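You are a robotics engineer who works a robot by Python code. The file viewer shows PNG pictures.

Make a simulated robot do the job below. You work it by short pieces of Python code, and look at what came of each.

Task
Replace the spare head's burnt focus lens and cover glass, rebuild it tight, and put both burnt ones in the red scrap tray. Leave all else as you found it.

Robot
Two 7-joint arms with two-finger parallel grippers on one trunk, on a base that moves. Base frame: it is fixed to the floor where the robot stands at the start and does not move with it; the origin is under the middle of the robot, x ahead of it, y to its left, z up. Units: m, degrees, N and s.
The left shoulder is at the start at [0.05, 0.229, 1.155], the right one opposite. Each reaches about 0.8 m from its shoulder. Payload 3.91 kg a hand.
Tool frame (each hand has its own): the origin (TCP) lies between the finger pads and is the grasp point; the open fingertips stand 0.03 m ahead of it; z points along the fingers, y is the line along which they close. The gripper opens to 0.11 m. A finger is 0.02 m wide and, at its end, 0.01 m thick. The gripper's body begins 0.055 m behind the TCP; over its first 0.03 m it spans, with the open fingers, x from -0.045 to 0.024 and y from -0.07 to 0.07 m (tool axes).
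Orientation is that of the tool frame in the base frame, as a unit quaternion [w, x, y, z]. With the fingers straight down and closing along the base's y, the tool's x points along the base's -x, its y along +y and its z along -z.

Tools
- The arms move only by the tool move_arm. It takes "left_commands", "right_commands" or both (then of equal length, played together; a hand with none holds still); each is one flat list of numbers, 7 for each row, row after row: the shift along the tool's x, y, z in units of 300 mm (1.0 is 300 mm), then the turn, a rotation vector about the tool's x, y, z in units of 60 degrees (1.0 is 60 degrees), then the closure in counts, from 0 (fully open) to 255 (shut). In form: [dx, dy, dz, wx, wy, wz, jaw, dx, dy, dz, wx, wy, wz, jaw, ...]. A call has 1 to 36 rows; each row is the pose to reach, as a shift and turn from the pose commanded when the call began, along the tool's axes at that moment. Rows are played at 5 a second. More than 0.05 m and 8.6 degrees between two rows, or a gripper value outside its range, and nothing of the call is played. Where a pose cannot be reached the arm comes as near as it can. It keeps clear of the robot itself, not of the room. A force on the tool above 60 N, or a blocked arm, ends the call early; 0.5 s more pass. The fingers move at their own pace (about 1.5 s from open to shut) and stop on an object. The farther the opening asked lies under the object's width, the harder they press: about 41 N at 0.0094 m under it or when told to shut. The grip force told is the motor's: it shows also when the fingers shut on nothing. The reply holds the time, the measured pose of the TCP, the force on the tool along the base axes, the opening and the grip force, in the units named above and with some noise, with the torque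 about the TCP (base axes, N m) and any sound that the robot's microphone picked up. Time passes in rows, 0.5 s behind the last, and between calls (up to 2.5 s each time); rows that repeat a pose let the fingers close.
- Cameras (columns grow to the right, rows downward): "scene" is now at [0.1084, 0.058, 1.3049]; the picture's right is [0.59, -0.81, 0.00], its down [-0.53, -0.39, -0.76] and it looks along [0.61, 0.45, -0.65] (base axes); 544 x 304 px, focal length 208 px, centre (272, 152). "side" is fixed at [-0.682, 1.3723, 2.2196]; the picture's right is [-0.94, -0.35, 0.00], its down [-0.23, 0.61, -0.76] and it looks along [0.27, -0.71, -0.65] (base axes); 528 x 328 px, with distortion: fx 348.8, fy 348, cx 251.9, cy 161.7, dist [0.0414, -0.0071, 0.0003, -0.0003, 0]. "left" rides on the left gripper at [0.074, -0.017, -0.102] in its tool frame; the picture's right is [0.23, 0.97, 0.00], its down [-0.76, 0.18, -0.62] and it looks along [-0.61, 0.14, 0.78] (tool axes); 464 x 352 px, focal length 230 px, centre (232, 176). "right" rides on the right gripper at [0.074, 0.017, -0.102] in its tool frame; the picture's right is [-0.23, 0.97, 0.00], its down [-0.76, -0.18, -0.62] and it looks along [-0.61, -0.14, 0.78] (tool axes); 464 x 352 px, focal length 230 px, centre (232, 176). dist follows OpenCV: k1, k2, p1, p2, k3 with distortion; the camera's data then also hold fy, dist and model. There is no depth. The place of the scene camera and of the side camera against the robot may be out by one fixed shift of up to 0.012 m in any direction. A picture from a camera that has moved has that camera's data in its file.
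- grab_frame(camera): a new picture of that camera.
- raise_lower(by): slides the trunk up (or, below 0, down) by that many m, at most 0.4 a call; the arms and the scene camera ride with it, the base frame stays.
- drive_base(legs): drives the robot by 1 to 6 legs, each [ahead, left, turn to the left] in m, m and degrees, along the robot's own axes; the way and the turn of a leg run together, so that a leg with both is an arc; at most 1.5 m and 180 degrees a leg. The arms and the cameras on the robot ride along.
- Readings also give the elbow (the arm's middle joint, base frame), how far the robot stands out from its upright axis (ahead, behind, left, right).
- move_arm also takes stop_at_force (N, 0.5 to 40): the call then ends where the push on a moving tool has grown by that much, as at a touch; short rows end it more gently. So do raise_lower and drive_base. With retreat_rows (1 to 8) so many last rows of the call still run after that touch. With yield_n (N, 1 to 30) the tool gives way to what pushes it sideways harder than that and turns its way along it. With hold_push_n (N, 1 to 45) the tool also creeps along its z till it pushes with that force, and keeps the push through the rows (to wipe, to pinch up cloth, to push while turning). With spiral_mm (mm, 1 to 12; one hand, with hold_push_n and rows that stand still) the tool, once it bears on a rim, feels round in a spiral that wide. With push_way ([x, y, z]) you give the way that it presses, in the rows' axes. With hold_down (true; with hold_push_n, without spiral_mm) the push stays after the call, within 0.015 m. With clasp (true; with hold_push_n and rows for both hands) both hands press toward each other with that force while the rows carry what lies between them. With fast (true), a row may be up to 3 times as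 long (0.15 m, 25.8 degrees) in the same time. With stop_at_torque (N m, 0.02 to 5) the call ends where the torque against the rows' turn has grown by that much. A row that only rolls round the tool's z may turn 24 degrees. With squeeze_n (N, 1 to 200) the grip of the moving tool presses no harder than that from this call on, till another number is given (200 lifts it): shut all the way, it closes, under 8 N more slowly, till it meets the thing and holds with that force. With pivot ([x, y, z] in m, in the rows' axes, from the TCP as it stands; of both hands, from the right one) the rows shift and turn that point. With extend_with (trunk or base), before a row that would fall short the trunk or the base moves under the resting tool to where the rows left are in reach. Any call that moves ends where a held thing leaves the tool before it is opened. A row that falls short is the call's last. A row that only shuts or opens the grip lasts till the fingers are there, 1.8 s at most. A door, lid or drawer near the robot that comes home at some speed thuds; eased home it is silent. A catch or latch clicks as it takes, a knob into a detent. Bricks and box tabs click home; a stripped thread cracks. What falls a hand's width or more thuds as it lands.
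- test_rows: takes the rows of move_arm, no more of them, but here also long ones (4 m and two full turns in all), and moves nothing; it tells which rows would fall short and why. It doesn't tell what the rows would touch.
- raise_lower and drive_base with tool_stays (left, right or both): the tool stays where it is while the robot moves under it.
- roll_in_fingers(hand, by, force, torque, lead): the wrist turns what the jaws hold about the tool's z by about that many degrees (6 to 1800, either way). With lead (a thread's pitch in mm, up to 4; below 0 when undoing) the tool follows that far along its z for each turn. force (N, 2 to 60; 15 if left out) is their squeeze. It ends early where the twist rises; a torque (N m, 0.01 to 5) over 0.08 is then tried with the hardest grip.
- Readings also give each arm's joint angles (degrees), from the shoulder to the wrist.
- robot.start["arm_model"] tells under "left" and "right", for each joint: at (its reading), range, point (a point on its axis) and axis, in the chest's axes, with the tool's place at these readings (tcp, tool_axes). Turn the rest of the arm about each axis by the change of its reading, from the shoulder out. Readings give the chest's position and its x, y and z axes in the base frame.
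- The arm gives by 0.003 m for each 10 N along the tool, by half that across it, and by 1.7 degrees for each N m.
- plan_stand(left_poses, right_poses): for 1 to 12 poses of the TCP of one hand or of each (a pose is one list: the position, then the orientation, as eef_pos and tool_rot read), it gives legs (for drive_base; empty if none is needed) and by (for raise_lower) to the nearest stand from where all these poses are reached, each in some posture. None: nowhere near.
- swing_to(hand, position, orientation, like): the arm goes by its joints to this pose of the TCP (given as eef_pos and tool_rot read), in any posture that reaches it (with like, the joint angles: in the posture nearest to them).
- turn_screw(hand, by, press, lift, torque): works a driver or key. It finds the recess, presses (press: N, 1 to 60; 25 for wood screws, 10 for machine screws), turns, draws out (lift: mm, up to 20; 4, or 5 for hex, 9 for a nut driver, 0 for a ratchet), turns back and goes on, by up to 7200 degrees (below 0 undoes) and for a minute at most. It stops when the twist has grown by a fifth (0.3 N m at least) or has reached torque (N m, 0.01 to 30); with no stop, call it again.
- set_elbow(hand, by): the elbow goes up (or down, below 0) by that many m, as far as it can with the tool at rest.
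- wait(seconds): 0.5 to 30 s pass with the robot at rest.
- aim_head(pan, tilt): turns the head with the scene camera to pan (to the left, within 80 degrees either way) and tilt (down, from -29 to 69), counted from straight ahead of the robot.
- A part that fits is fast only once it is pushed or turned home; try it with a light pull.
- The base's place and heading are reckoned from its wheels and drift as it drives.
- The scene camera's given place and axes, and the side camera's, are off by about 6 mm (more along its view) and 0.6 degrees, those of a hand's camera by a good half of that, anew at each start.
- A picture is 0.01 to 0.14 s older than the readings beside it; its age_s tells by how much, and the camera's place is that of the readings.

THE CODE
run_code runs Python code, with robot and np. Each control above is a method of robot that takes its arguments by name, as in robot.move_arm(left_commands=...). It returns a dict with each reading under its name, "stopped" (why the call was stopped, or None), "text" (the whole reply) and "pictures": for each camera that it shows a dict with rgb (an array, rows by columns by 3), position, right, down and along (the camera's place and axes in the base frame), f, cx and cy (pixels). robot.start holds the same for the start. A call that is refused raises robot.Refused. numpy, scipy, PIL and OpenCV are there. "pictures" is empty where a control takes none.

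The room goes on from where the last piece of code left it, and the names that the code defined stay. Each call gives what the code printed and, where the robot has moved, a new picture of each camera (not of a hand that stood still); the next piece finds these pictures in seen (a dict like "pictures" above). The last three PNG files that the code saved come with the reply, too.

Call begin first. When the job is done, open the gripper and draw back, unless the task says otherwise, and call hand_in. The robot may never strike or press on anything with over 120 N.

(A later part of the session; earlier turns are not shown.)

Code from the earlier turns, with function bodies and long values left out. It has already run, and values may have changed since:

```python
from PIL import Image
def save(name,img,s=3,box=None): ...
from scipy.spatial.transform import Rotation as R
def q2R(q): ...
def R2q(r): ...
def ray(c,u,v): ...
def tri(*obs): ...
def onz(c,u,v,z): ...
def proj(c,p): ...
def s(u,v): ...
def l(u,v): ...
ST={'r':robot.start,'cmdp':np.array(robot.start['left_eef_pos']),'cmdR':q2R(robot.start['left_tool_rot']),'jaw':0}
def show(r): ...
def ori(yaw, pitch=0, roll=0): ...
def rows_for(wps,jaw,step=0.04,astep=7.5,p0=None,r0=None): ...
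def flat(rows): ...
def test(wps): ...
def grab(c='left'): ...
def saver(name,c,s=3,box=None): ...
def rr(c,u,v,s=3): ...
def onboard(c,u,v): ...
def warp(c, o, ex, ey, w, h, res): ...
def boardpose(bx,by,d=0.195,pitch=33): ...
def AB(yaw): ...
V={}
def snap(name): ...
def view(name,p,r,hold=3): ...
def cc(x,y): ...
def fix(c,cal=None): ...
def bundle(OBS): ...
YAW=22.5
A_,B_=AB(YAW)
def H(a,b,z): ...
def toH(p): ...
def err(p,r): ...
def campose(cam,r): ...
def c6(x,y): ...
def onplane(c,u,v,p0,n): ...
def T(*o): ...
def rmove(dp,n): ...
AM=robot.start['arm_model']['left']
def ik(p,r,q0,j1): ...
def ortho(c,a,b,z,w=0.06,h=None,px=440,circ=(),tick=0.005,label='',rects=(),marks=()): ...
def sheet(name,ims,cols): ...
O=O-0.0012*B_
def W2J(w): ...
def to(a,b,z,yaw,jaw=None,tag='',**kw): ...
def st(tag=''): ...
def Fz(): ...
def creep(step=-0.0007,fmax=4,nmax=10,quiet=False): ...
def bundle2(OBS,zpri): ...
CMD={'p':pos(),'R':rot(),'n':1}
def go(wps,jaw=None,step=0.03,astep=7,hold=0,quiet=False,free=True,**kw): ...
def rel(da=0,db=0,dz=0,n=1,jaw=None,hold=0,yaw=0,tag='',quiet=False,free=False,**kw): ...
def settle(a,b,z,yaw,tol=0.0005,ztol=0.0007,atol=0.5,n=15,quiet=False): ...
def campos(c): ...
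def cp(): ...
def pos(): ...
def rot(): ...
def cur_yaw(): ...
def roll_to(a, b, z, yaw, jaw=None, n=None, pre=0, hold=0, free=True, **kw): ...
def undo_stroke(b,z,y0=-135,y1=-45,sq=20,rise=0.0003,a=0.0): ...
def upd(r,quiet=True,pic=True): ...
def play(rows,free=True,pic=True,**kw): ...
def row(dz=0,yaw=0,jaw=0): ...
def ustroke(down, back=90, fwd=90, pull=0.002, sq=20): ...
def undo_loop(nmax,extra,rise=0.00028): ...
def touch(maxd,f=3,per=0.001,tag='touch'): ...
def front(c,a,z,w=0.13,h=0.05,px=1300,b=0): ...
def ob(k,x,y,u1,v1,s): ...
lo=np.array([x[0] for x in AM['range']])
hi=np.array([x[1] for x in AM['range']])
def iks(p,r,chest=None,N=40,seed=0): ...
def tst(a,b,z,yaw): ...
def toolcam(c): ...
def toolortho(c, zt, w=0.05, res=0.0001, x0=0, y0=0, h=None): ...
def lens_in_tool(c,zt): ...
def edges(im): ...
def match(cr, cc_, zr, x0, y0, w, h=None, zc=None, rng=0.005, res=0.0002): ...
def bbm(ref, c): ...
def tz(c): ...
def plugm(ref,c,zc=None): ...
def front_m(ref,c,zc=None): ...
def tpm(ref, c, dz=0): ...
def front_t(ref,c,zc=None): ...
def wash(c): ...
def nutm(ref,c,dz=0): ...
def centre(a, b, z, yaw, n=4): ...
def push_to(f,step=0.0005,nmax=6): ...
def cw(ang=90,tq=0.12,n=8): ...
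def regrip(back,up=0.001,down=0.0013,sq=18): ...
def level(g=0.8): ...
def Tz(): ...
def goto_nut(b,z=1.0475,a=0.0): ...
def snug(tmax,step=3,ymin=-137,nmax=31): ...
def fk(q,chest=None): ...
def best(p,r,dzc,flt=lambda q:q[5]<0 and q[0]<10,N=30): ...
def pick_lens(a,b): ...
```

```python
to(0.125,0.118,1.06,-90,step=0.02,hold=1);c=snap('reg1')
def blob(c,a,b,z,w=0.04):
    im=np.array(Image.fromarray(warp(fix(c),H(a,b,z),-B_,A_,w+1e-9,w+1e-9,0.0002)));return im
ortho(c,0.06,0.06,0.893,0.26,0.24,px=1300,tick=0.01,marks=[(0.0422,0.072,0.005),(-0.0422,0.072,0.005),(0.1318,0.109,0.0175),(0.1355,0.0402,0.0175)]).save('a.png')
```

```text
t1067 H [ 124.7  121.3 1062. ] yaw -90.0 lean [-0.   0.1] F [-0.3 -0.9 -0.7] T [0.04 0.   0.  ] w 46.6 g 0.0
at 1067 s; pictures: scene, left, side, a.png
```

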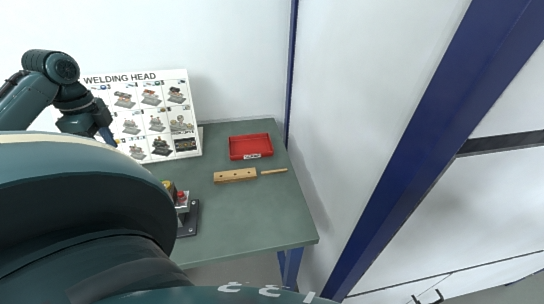

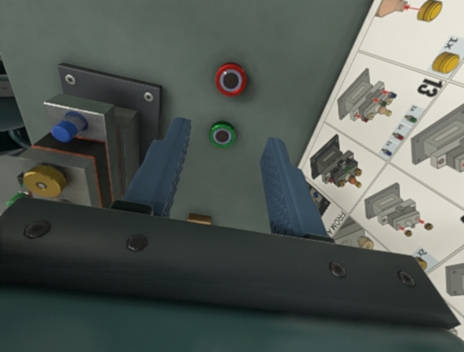

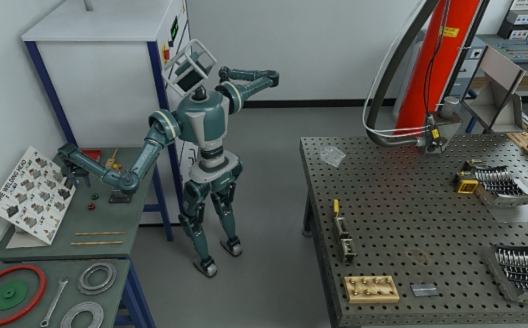

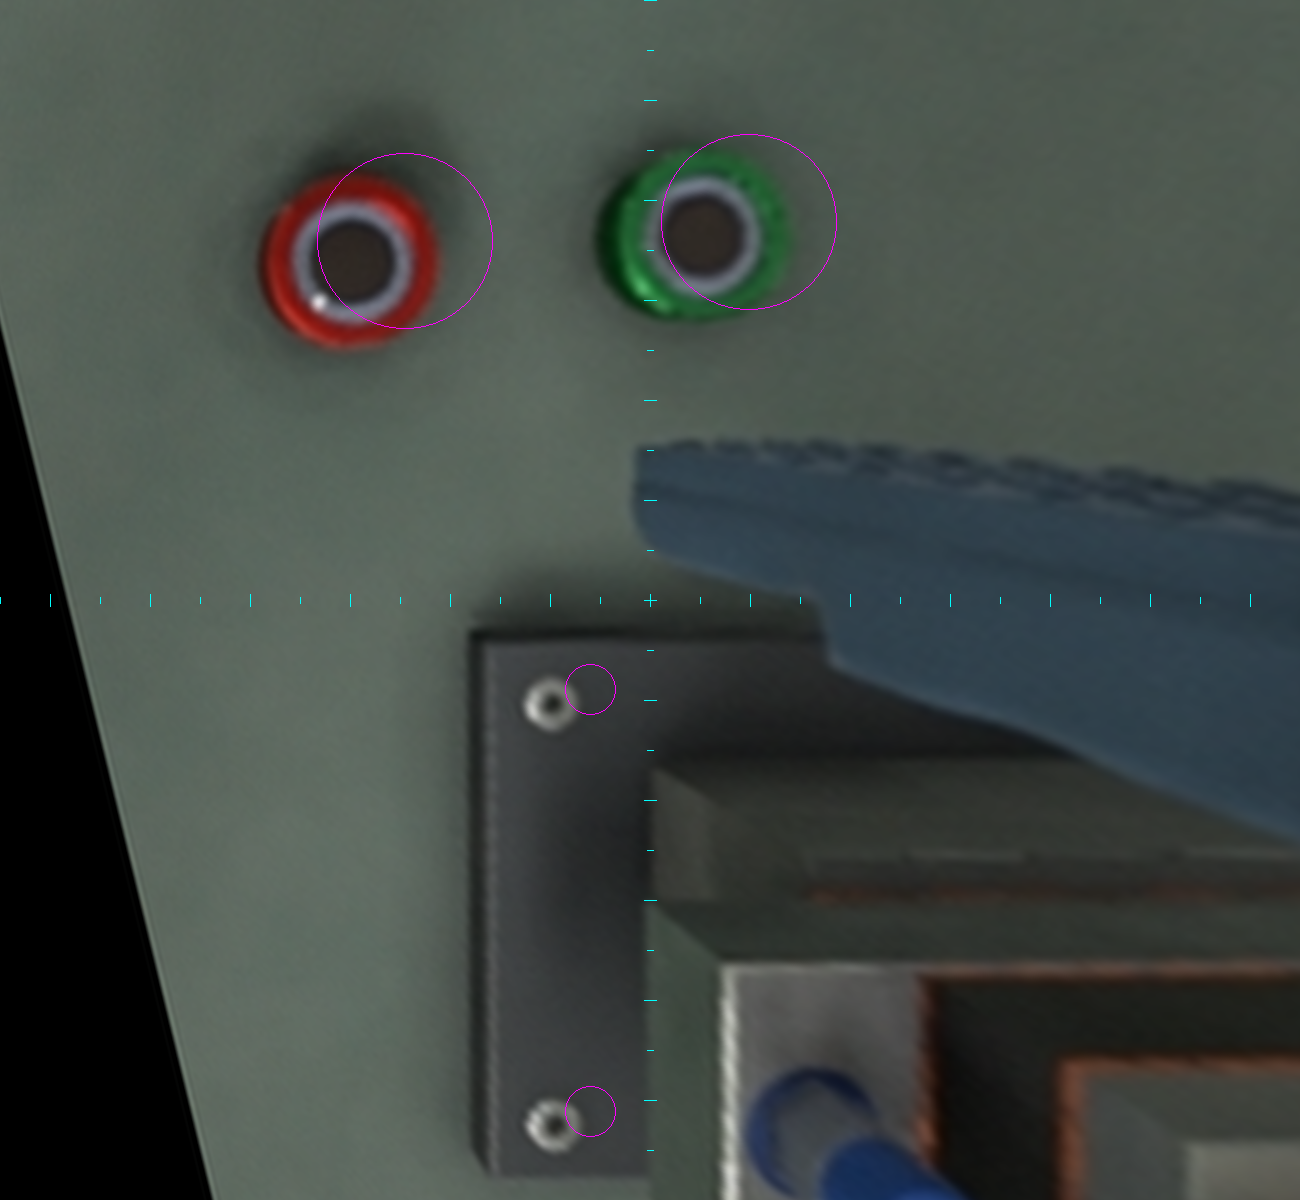

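```python
O=O-0.002*A_+0.0075*B_;YAW+=0.7;A_,B_=AB(YAW)
for uv in [(231,79),(223,135)]: print((toH(onz(fix(V['reg1']),*uv,0.8925))*1000).round(1))
pick_lens(0.131,0.110)
to(0.135,0.10,1.03,-90,step=0.02);print(ST['r']['left_joint angles'],toH(ST['r']['left_elbow']).round(3))
```

```text
[130.6 112.3 892.5]
[136.   42.4 892.5]
 t1068 H [131.6 111.6 999.3] yaw -90.1 lean [ 0.3 -0. ] F [-0.5  0.1 -0.3] T [-0.01 -0.01  0.  ] w 46.6 g 0.1  
[-51.3, 52.7, 67.5, 101.0, 69.4, -102.9, -66.7] [-0.146  0.214  1.126]
 t1070 H [131.9 110.2 944. ] yaw -90.1 lean [ 0.3 -0.1] F [-0.5  0.1  0.1] T [0.02 0.01 0.  ] w 46.6 g 0.1  
[-1.61 -0.82 22.73]
 t1071 H [129.3 108.2 935.1] yaw -90.1 lean [ 0.4 -0. ] F [ 1.3 -0.  -0.1] T [-0.   -0.01  0.03] w 46.6 g 0.1  
[ 1.09  1.08 22.96]
 t1072 H [130.8 107.8 915.1] yaw -90.1 lean [ 0.4 -0.1] F [0.3 0.2 0.9] T [-0.03  0.01 -0.02] w 46.6 g 0.2  
[ 0.57  0.08 23.02]
grip t1074 H [130.8 107.5 915.5] yaw -90.1 lean [-0.  0.] F [-1.2  0.7  0.6] T [ 0.02  0.   -0.06] w 33.1 g 11.1  
 t1075 H [130.3 107.8 945.7] yaw -90.1 lean [-0.1 -0. ] F [-0.3 -0.2 -1. ] T [ 0.01 -0.01 -0.04] w 33.1 g 11.4  
[ 0.61 -0.02 23.18]
 t1077 H [ 132.5   99.6 1031.6] yaw -90.1 lean [-0. -0.] F [ 0.2  0.  -0.7] T [0.02 0.02 0.01] w 33.1 g 11.4  
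[-50.5, 55.4, 70.9, 102.4, 71.5, -108.2, -64.0] [-0.133  0.21   1.133]
at 1077 s; pictures: scene, left, side
```

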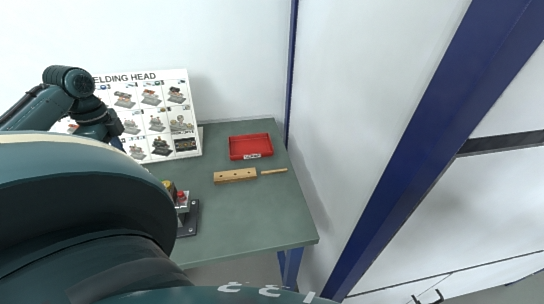

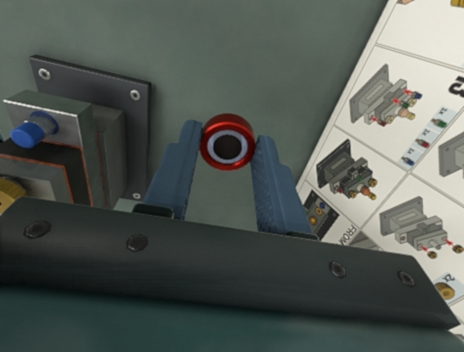

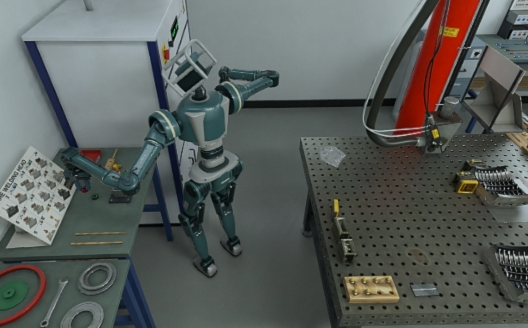

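```python
def el(): print('   J',ST['r']['left_joint angles'],'elbow',toH(ST['r']['left_elbow']).round(3))
def resync(): CMD['p']=pos();CMD['R']=rot();CMD['n']=1
to(0.16,0.05,1.05,-85,step=0.02);el()
upd(robot.set_elbow(hand='left',by=0.12));st();el();resync()
to(0.17,-0.02,1.06,-80,step=0.02);el()
upd(robot.set_elbow(hand='left',by=0.08));st();el();resync()
```

```text
t1078 H [ 157.8   47.8 1050. ] yaw -84.9 lean [-0.   0.2] F [-0.6  0.4  0.1] T [ 0.02  0.02 -0.01] w 33.1 g 11.2  
   J [-46.0, 64.3, 64.9, 100.6, 74.7, -108.4, -50.7] elbow [-0.093  0.193  1.149]
 t1079 H [ 157.9   48.  1049.8] yaw -85.0 lean [0.1 0.1] F [-0.1  0.2 -0.7] T [ 0.01 -0.03  0.  ] w 33.1 g 10.6  ['left hand out of reach, approached as far as the arm can: row 1']
   J [-66.3, 67.2, 75.7, 100.6, 82.4, -99.3, -49.0] elbow [-0.094  0.207  1.196]
 t1080 H [ 170.6  -17.7 1060.7] yaw -79.9 lean [-0.1  0. ] F [ 0.7 -0.6 -0.1] T [0.01 0.03 0.  ] w 33.1 g 11.0  
   J [-46.1, 74.7, 57.9, 100.3, 81.4, -102.3, -35.2] elbow [-0.051  0.175  1.19 ]
 t1081 H [ 171.4  -18.2 1061.7] yaw -80.1 lean [-0.2 -0.2] F [ 0.1  0.1 -0.7] T [-0.01 -0.03 -0.02] w 33.1 g 11.6  ['left hand out of reach, approached as far as the arm can: row 1']
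   J [-67.1, 77.2, 74.4, 100.2, 86.5, -97.5, -34.6] elbow [-0.048  0.182  1.217]
at 1081 s; pictures: scene, left, side
```

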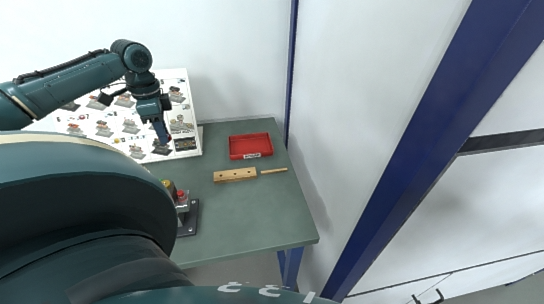

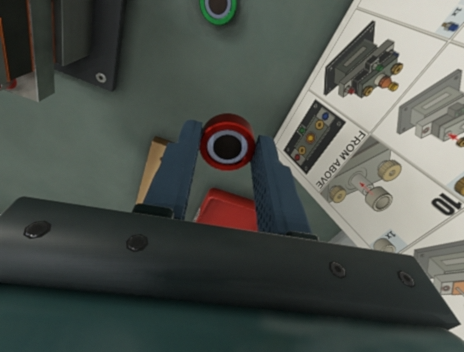

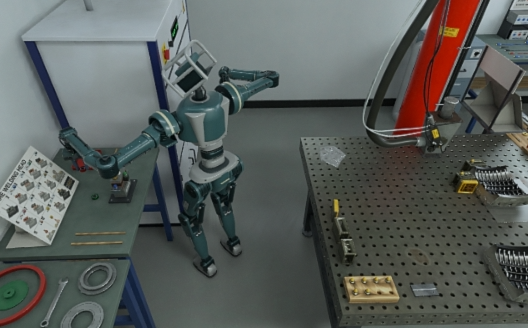

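```python
to(0.19,-0.10,1.06,-80,step=0.02);el()
to(0.22,-0.19,1.05,-80,step=0.02);el()
tst(0.262,-0.265,1.03,-85);tst(0.262,-0.265,0.917,-85);tst(0.262,-0.22,0.917,-85)
saver('a.png',ST['c'],3)
```

```text
t1083 H [ 192.6  -99.  1058. ] yaw -80.0 lean [ 0.3 -0.1] F [0.1 0.6 0.4] T [-0.    0.02  0.03] w 33.1 g 11.2  
   J [-66.9, 91.1, 67.9, 95.0, 90.4, -90.8, -26.3] elbow [-0.003  0.131  1.244]
 t1084 H [ 219.8 -188.1 1047.8] yaw -79.9 lean [-0.   0.1] F [-0.3  0.7 -0.8] T [-0.04 -0.02 -0.03] w 33.1 g 10.9  
   J [-58.2, 112.3, 45.6, 81.9, 103.7, -77.7, -24.1] elbow [0.042 0.042 1.297]
every row is in reach
left hand would fall short: row 4 (row 4: joint 1, 2 at its end (1 is at the shoulder); short by 0.041 m and 1.0 degrees; another posture of the arm reaches the last pose; with extend_with the robot looks for a place from which the rows are in reach)
left hand would fall short: row 4 (row 4: joint 1, 2, 5 at its end (1 is at the shoulder); short by 0.025 m and 1.0 degrees; another posture of the arm reaches the last pose; with extend_with the robot looks for a place from which the rows are in reach)
at 1084 s; pictures: scene, left, side, a.png
```

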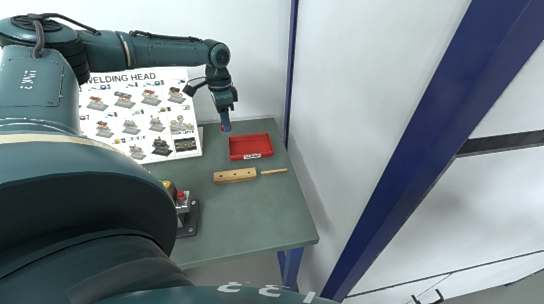

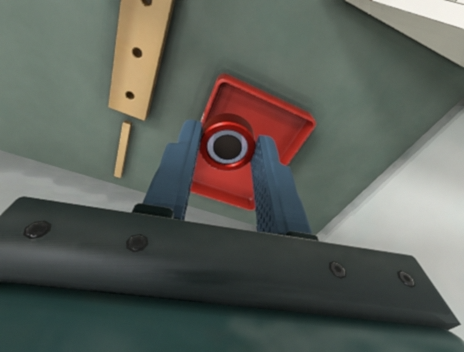

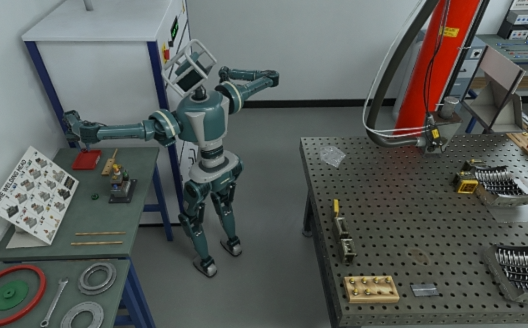

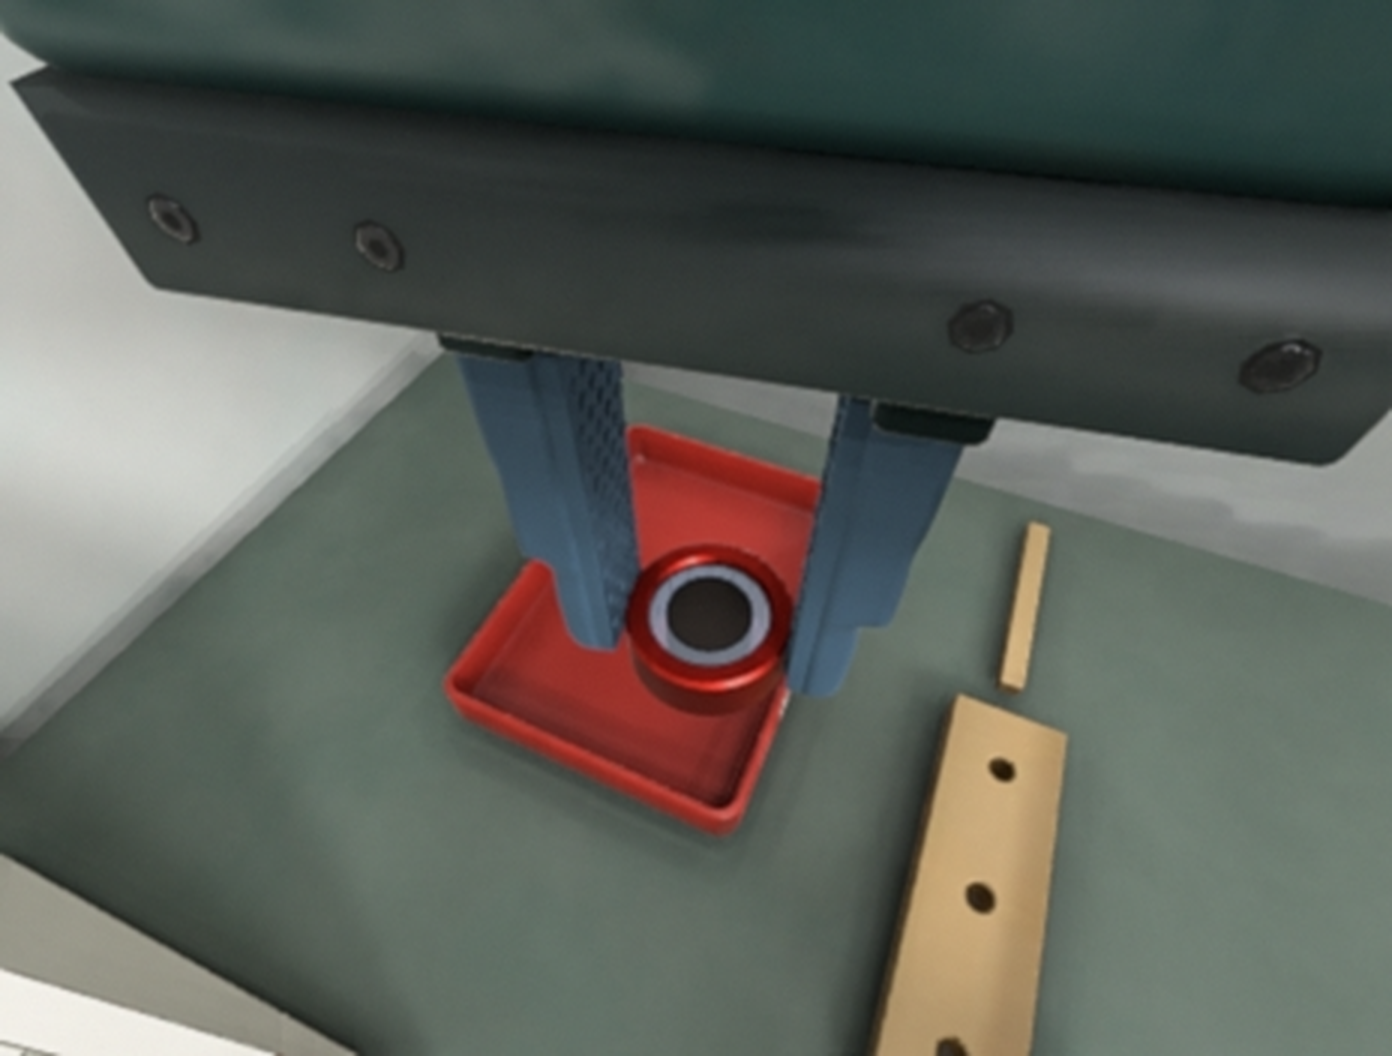

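```python
st(); 
c=grab('left'); save('l.png', c['rgb'], 2)
c=grab('scene'); save('s.png', c['rgb'], 2)
c=grab('side'); save('d.png', c['rgb'], 2)
```

```text
 t1084 H [ 219.8 -188.1 1047.8] yaw -79.9 lean [-0.   0.1] F [-0.3  0.7 -0.8] T [-0.04 -0.02 -0.03] w 33.1 g 10.9
at 1084 s; pictures: l.png, s.png, d.png
```

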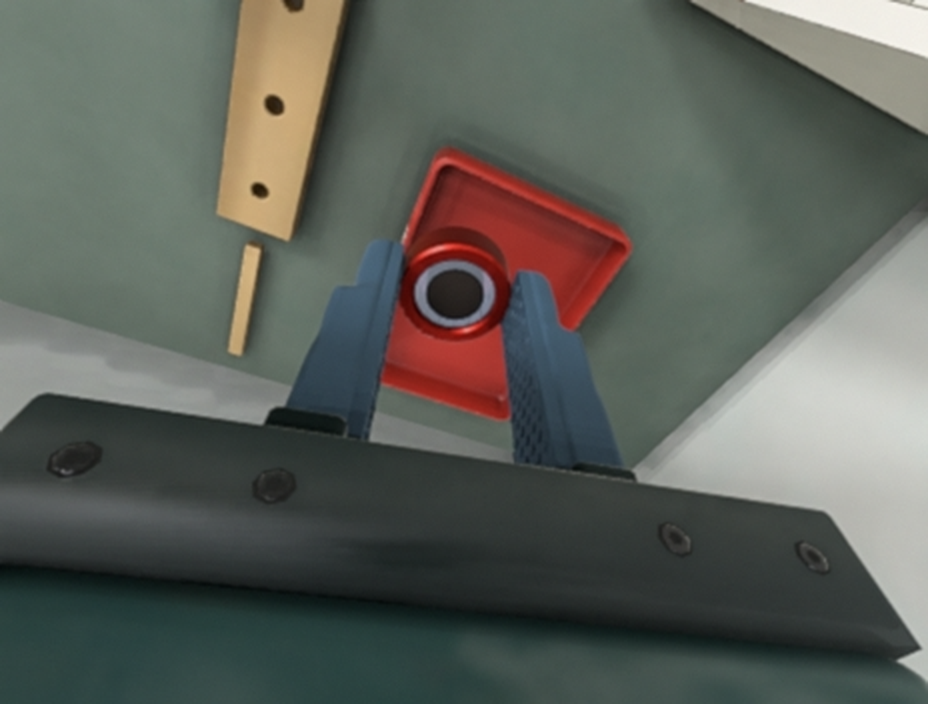

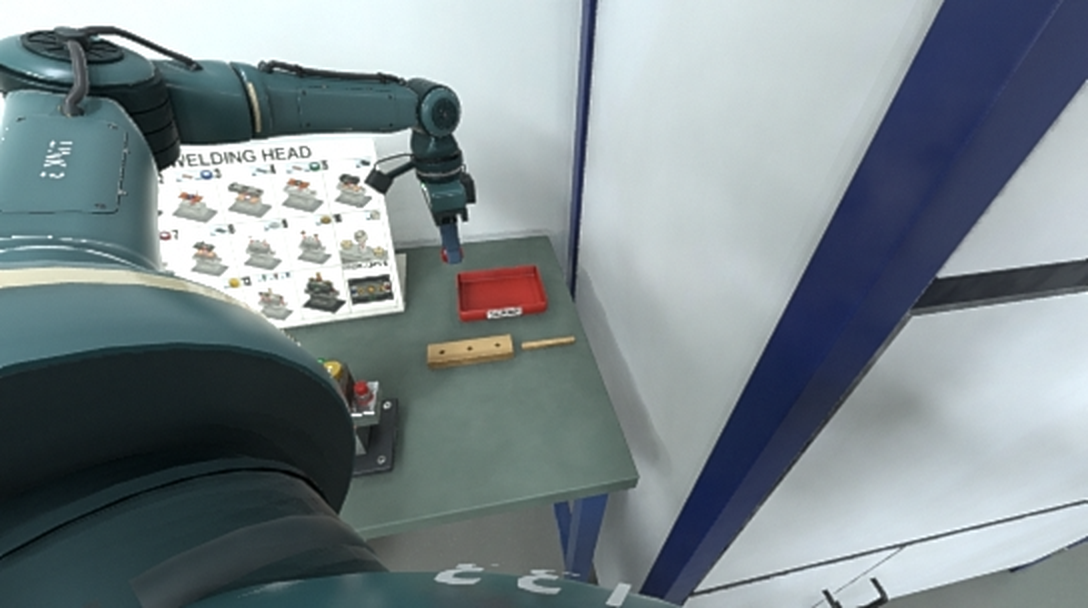

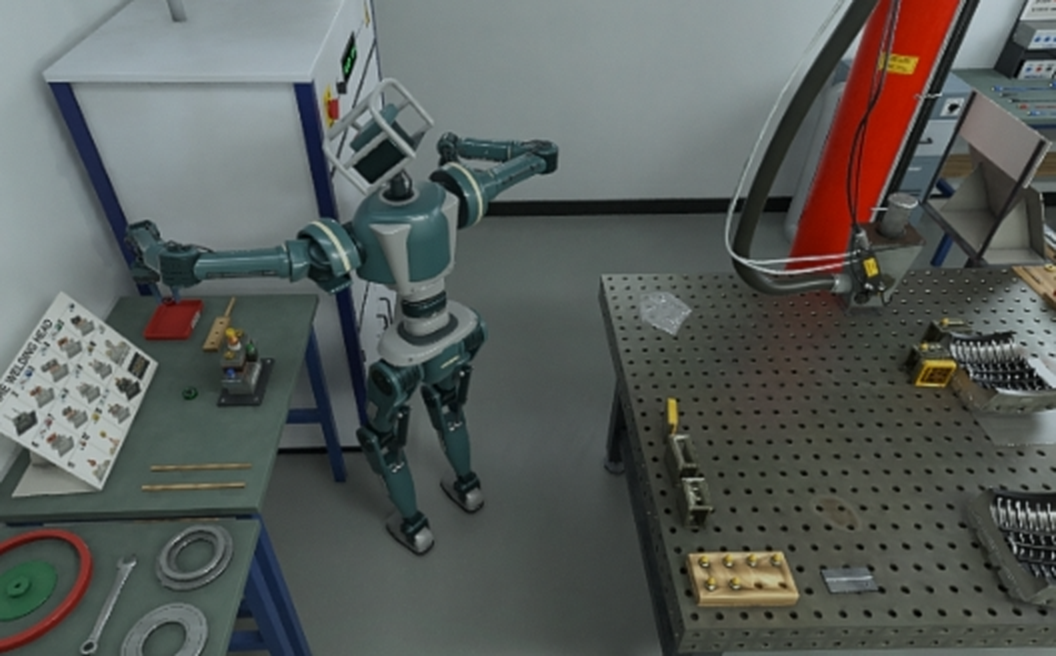

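```python
to(0.260,-0.262,1.04,-85,step=0.02,hold=1); el()
print(ST['r']['text'])
save('l.png', ST['c']['rgb'], 2)
```

```text
t1087 H [ 260.1 -262.  1041.4] yaw -85.0 lean [0.2 0.2] F [-0.4 -0.8 -0.4] T [-0.01 -0.01 -0.01] w 33.1 g 11.4  
   J [-64.6, 133.2, 36.0, 60.4, 123.6, -70.7, -37.9] elbow [ 0.051 -0.068  1.319]
t: 1086.6
left_eef_pos: [0.7524, 0.2296, 1.041]
left_tool_rot: [0.0, 0.513, 0.858, 0.002]
left_ft_force: [-0.1, -0.9, -0.4]
left_ft_torque: [-0.01, -0.01, -0.01]
left_gripper_width: 0.0331
left_finger_force: 11.4
left_joint angles: [-64.6, 133.2, 36.0, 60.4, 123.6, -70.7, -37.9]
left_elbow: [0.4832, 0.3254, 1.3193]
right_eef_pos: [0.1686, -0.4436, 1.0599]
right_tool_rot: [0.0, 0.212, 0.977, 0.0]
right_ft_force: [-0.6, 1.0, 0.8]
right_ft_torque: [-0.02, -0.01, 0.02]
right_gripper_width: 0.1103
right_finger_force: 0.2
right_joint angles: [80.5, 97.7, -78.9, 131.8, -87.9, 90.4, -145.6]
right_elbow: [-0.1308, -0.4723, 1.2486]
left joints allow a turn about the tool's z of: [130.0, -220.0]
trunk travel left (down, up): [-0.46, 0.043]
robot x, y, heading: [0.0647, 0.0282, -24.3]
stands out: [0.596, 0.295, 0.526, 0.601]
chest position: [0.0665, 0.0266, 1.241]
chest axes: [[0.9108, -0.4128, 0.0], [0.4128, 0.9108, 0.0], [0.0001, 0.0, 1.0]]
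head pan, tilt: [36.2, 40.7]
at 1087 s; pictures: scene, left, side, l.png
```

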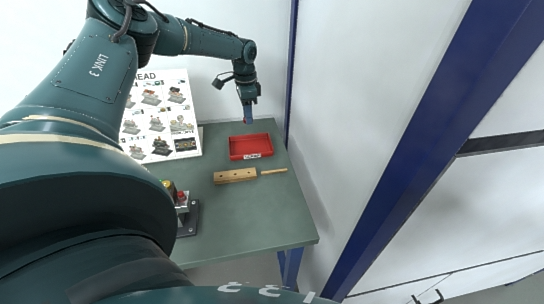

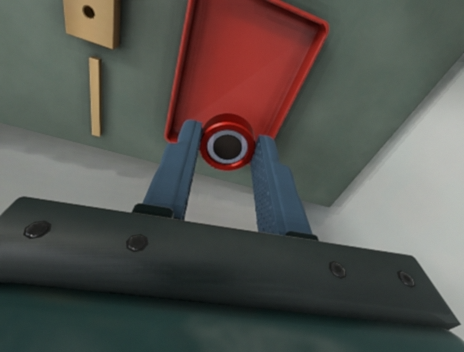

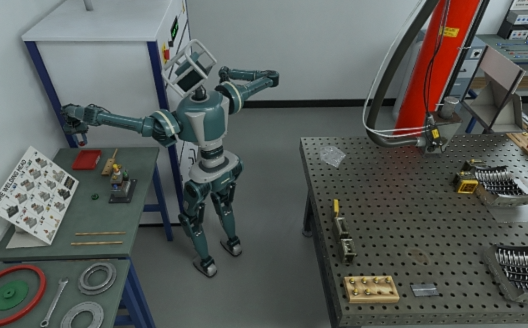

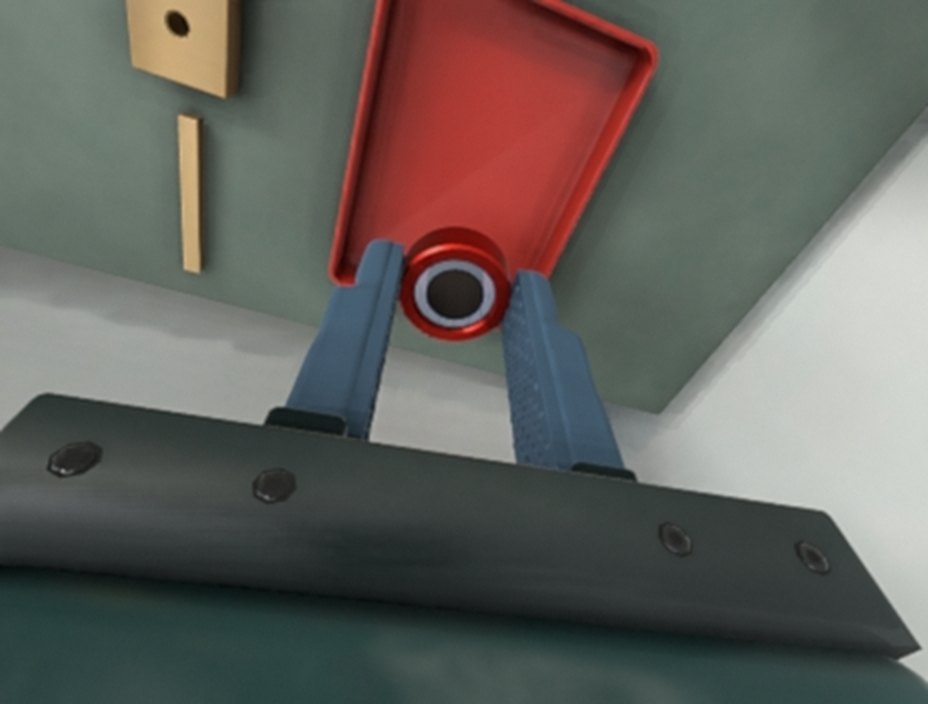

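```python
r=robot.raise_lower(by=-0.08, stop_at_force=8)
upd(r); resync(); st(); el(); print(r['stopped'], r['chest position'] if 'chest position' in r else '', r.get('stands out'))
save('l.png', ST['c']['rgb'], 2)
im=ortho(ST['c'],0.27,-0.26,0.905,w=0.26,h=0.2,px=780,rects=[(0.21,0.33,-0.34,-0.18)],marks=[(toH(pos())[0],toH(pos())[1],0.017)],tick=0.01); im.save('o.png')
tst(0.260,-0.262,0.915,-85)
```

```text
t1092 H [ 259.  -262.5  961.6] yaw -85.0 lean [0.2 0.1] F [-0.6 -0.2 -1.5] T [-0.   -0.01  0.  ] w 33.1 g 11.5  
   J [-64.6, 133.2, 35.9, 60.4, 123.7, -70.6, -37.9] elbow [ 0.053 -0.063  1.241]
None [0.0656, 0.0276, 1.1604] [0.596, 0.295, 0.526, 0.601]
every row is in reach
at 1092 s; pictures: scene, right, left, side, l.png, o.png
```

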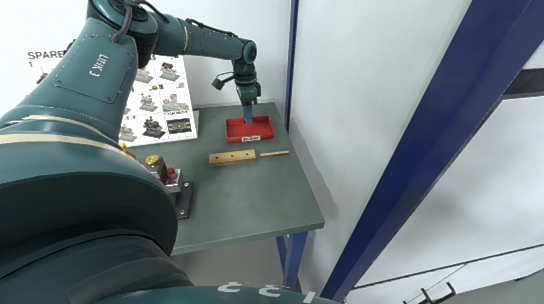

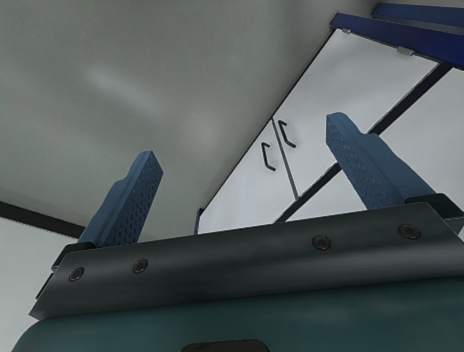

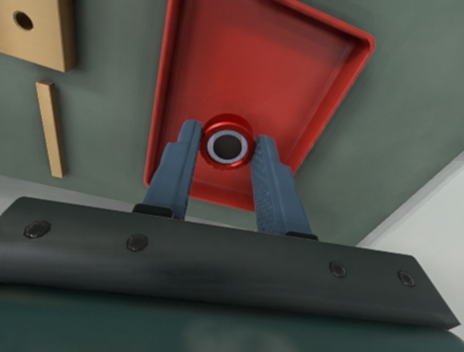

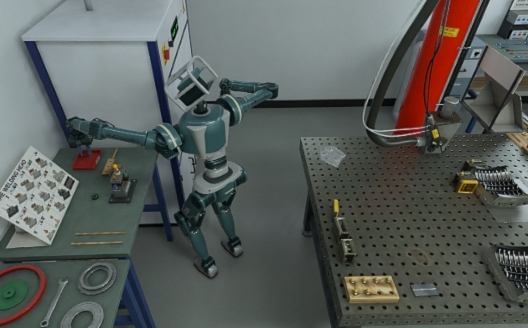

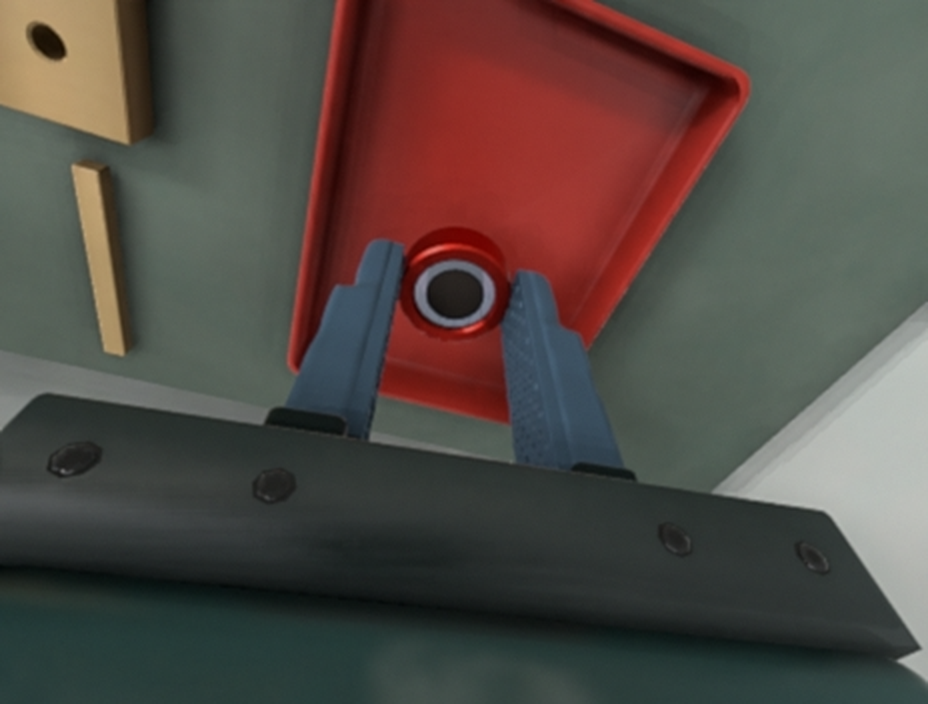

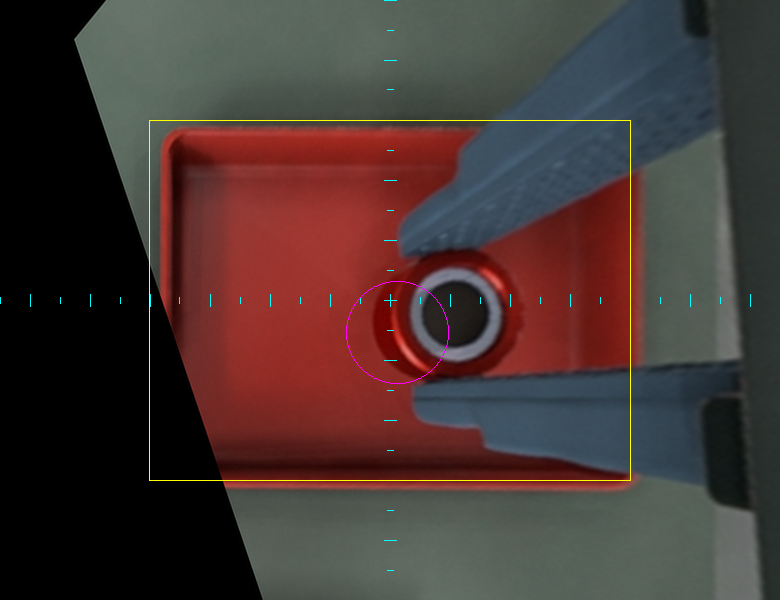

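```python
tst(0.264,-0.275,0.913,-85)
to(0.264,-0.275,0.935,-85,step=0.008,hold=1,stop_at_force=4); el()
t=touch(0.023,f=2.5); el()
print(t, lens_in_tool(ST['c'],0.022))
save('l.png', ST['c']['rgb'], 2)
```

```text
every row is in reach
 t1094 H [ 263.7 -273.1  936.4] yaw -85.0 lean [0.2 0.1] F [0.1 0.6 0.4] T [-0.02  0.01  0.02] w 33.1 g 11.3  
   J [-66.6, 139.1, 27.4, 56.6, 133.9, -65.4, -41.7] elbow [ 0.048 -0.095  1.237]
touch t1098 H [ 264.2 -274.5  919. ] yaw -84.9 lean [0.1 0.2] F [-0.2 -0.1 -1.4] T [-0.01  0.04  0.02] w 33.1 g 10.9 stopped in row 18 (left hand): FORCE 
   J [-66.2, 146.1, 12.1, 55.5, 151.2, -59.3, -48.8] elbow [ 0.044 -0.127  1.248]
True [ 0.67 -0.02 22.82]
at 1098 s; pictures: scene, left, side, l.png
```

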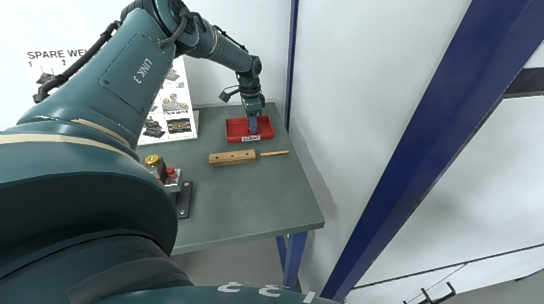

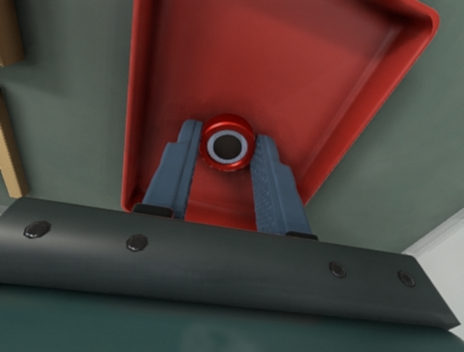

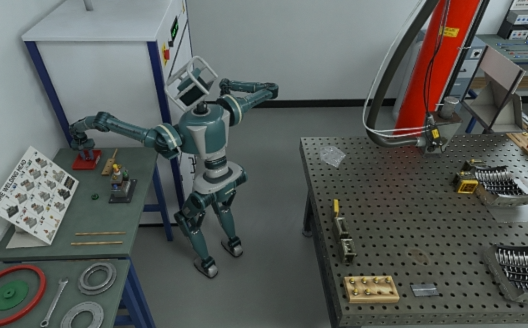

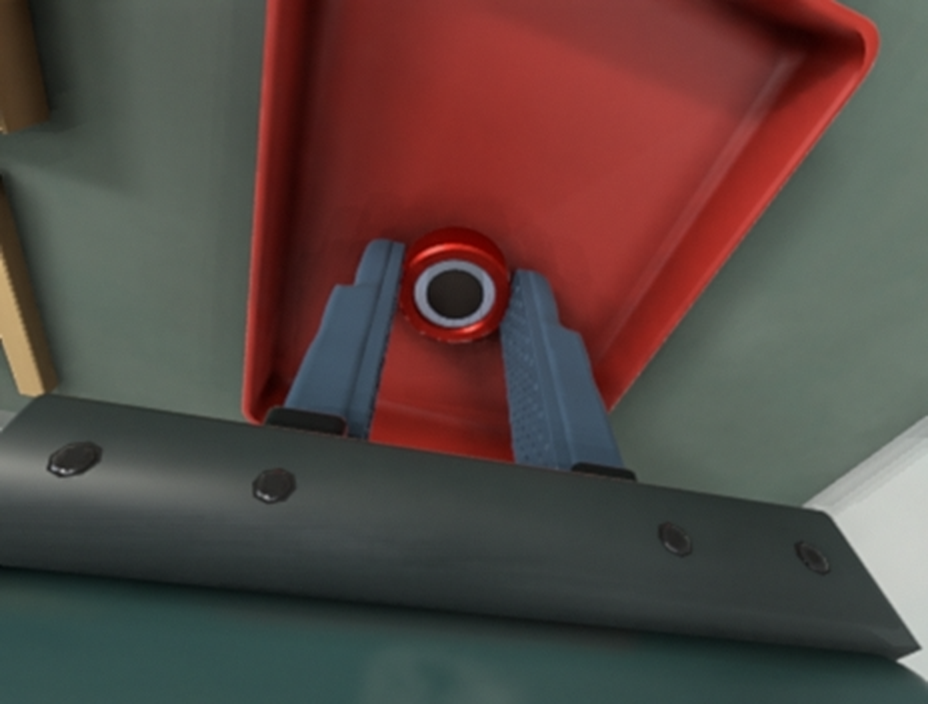

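```python
t=touch(0.005,f=3,per=0.0005); el()
r=robot.wait(seconds=0.5); print(r['left_ft_force'])
print(t, lens_in_tool(ST['c'],0.022))
```

```text
touch t1100 H [ 264.6 -273.7  919.2] yaw -85.0 lean [0.1 0.2] F [-0.9  0.8 -0.1] T [-0.01 -0.01 -0.02] w 33.1 g 11.7 stopped in row 6 (left hand): FORCE 
   J [-66.2, 146.7, 10.8, 55.2, 152.8, -59.2, -49.7] elbow [ 0.04  -0.126  1.244]
[1.0, 1.0, -0.4]
True [ 0.67 -0.02 22.83]
at 1100 s; pictures: scene, side
```

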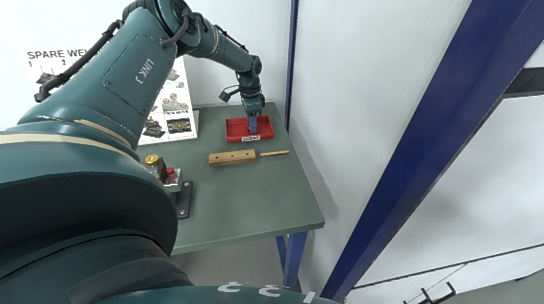

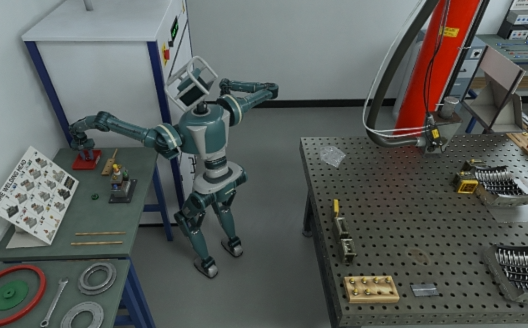

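```python
rel(jaw=W2J(0.046),hold=2,tag='open'); print(lens_in_tool(ST['c'],0.022))
rel(dz=0.045,n=6,free=True,tag='up'); el()
save('l.png', ST['c']['rgb'], 2)
r=robot.raise_lower(by=0.08)
upd(r); resync(); st(); el(); print(r['stopped'], r['chest position'])
save('l2.png', ST['c']['rgb'], 2)
```

```text
open t1101 H [ 265.3 -274.7  919.6] yaw -85.0 lean [ 0.  -0.4] F [ 0.2  0.2 -0.5] T [ 0.    0.   -0.02] w 46.0 g 0.1  
[ 0.67 -0.02 22.64]
up t1103 H [ 264.9 -275.1  964. ] yaw -85.0 lean [ 0.1 -0.4] F [-0.8  0.1  0.2] T [0.04 0.01 0.03] w 46.0 g 0.0  
   J [-61.6, 142.4, 19.2, 56.2, 142.2, -66.1, -45.2] elbow [ 0.044 -0.104  1.259]
 t1104 H [ 265.7 -276.1 1042.8] yaw -85.0 lean [-0.  -0.2] F [-0.3  0.5 -0.8] T [-0.03  0.02  0.02] w 46.0 g 0.1  
   J [-62.3, 142.0, 20.4, 55.9, 141.2, -66.2, -44.9] elbow [ 0.043 -0.102  1.336]
None [0.0636, 0.0277, 1.2389]
at 1105 s; pictures: scene, right, left, side, l.png, l2.png
```

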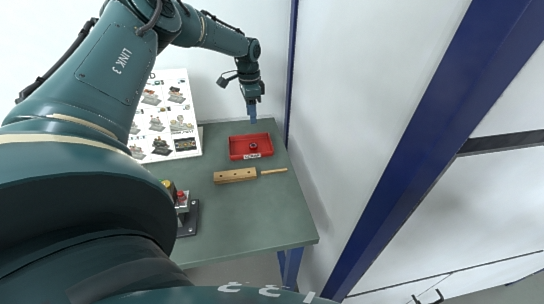

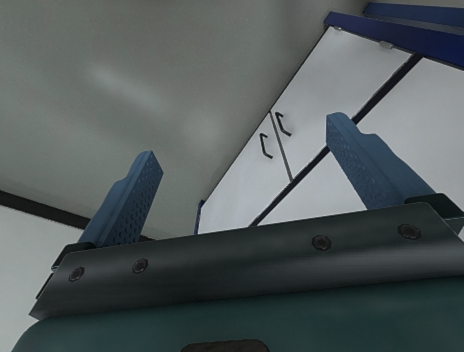

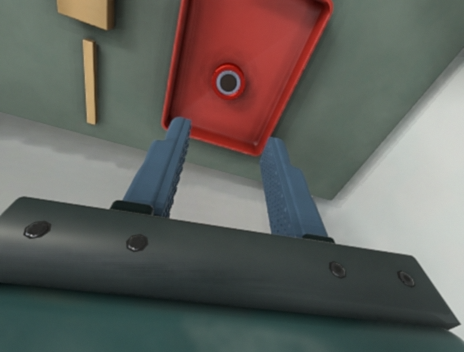

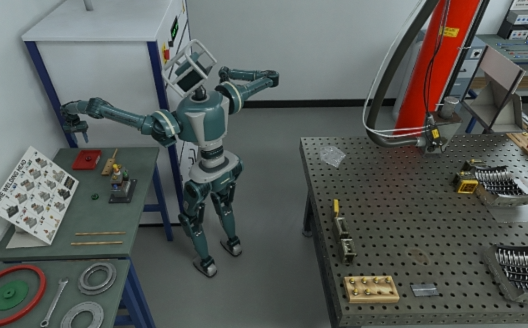

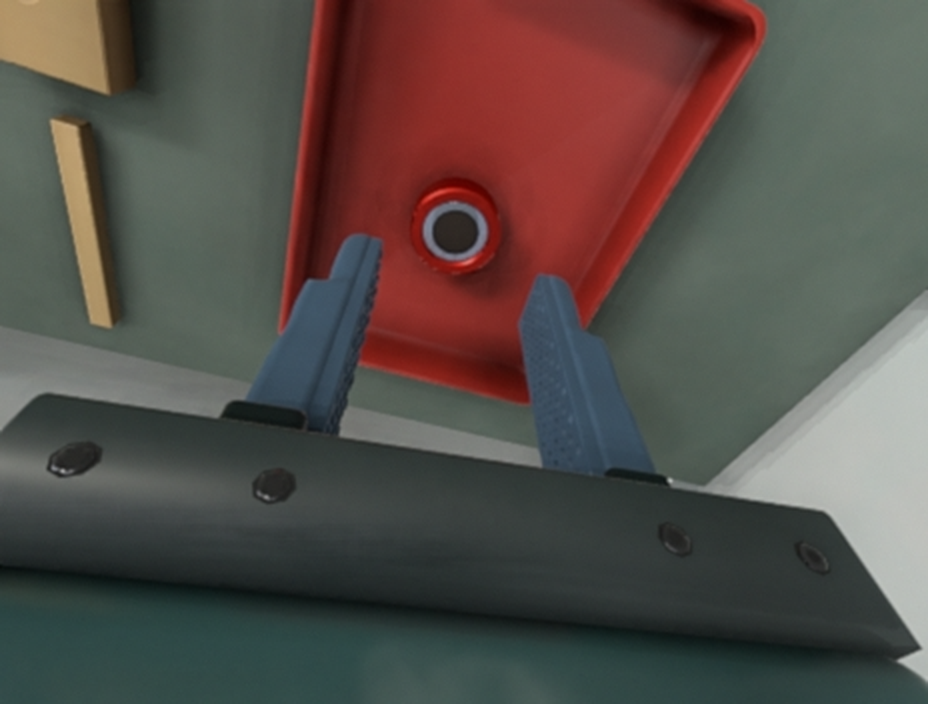

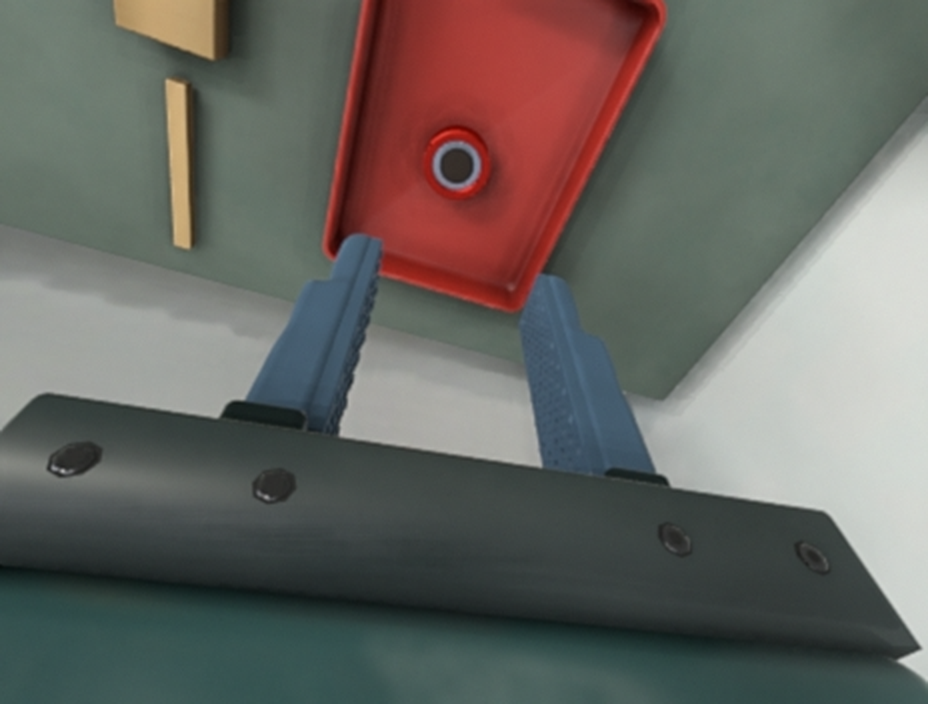

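```python
for (a,b,z,y) in [(0.22,-0.19,1.05,-85),(0.19,-0.10,1.06,-88),(0.17,-0.02,1.06,-90),(0.15,0.042,1.05,-90)]:
    to(a,b,z,y,step=0.02,hold=1); el()
    if toH(ST['r']['left_elbow'])[2]<1.22 or ST['r']['stopped']: print('halt'); break
save('l.png', ST['c']['rgb'], 2)
im=ortho(ST['c'],0.136,0.042,0.892,w=0.16,h=0.16,px=640,circ=(0.017,),tick=0.01); im.save('o.png')
```

```text
t1106 H [ 222.3 -190.1 1050.3] yaw -84.9 lean [-0.2  0.2] F [0.7 0.4 0.2] T [ 0.03  0.01 -0.02] w 46.0 g 0.1  
   J [-42.2, 127.5, 11.8, 81.2, 126.5, -62.7, -37.2] elbow [ 0.027 -0.002  1.368]
 t1108 H [ 188.7  -98.8 1060.8] yaw -88.0 lean [ 0.  -0.1] F [-1.4  0.7 -0.9] T [ 0.    0.   -0.02] w 46.0 g 0.1  
   J [-12.1, 116.3, -10.9, 95.8, 115.6, -65.4, -39.9] elbow [-0.009  0.095  1.366]
 t1110 H [ 169.   -19.1 1059.7] yaw -89.9 lean [ 0.  -0.1] F [ 0.5 -1.1 -0.5] T [-0.    0.02 -0.02] w 46.0 g 0.1  
   J [10.6, 119.6, -38.5, 100.9, 117.4, -61.6, -51.3] elbow [-0.051  0.135  1.384]
 t1112 H [ 147.4   42.3 1049.9] yaw -90.0 lean [-0.1 -0.1] F [-0.4  0.1  0.9] T [0.   0.   0.01] w 46.0 g 0.1  
   J [19.1, 124.8, -54.8, 103.4, 120.6, -56.0, -60.9] elbow [-0.082  0.148  1.398]
at 1112 s; pictures: scene, left, side, l.png, o.png
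```

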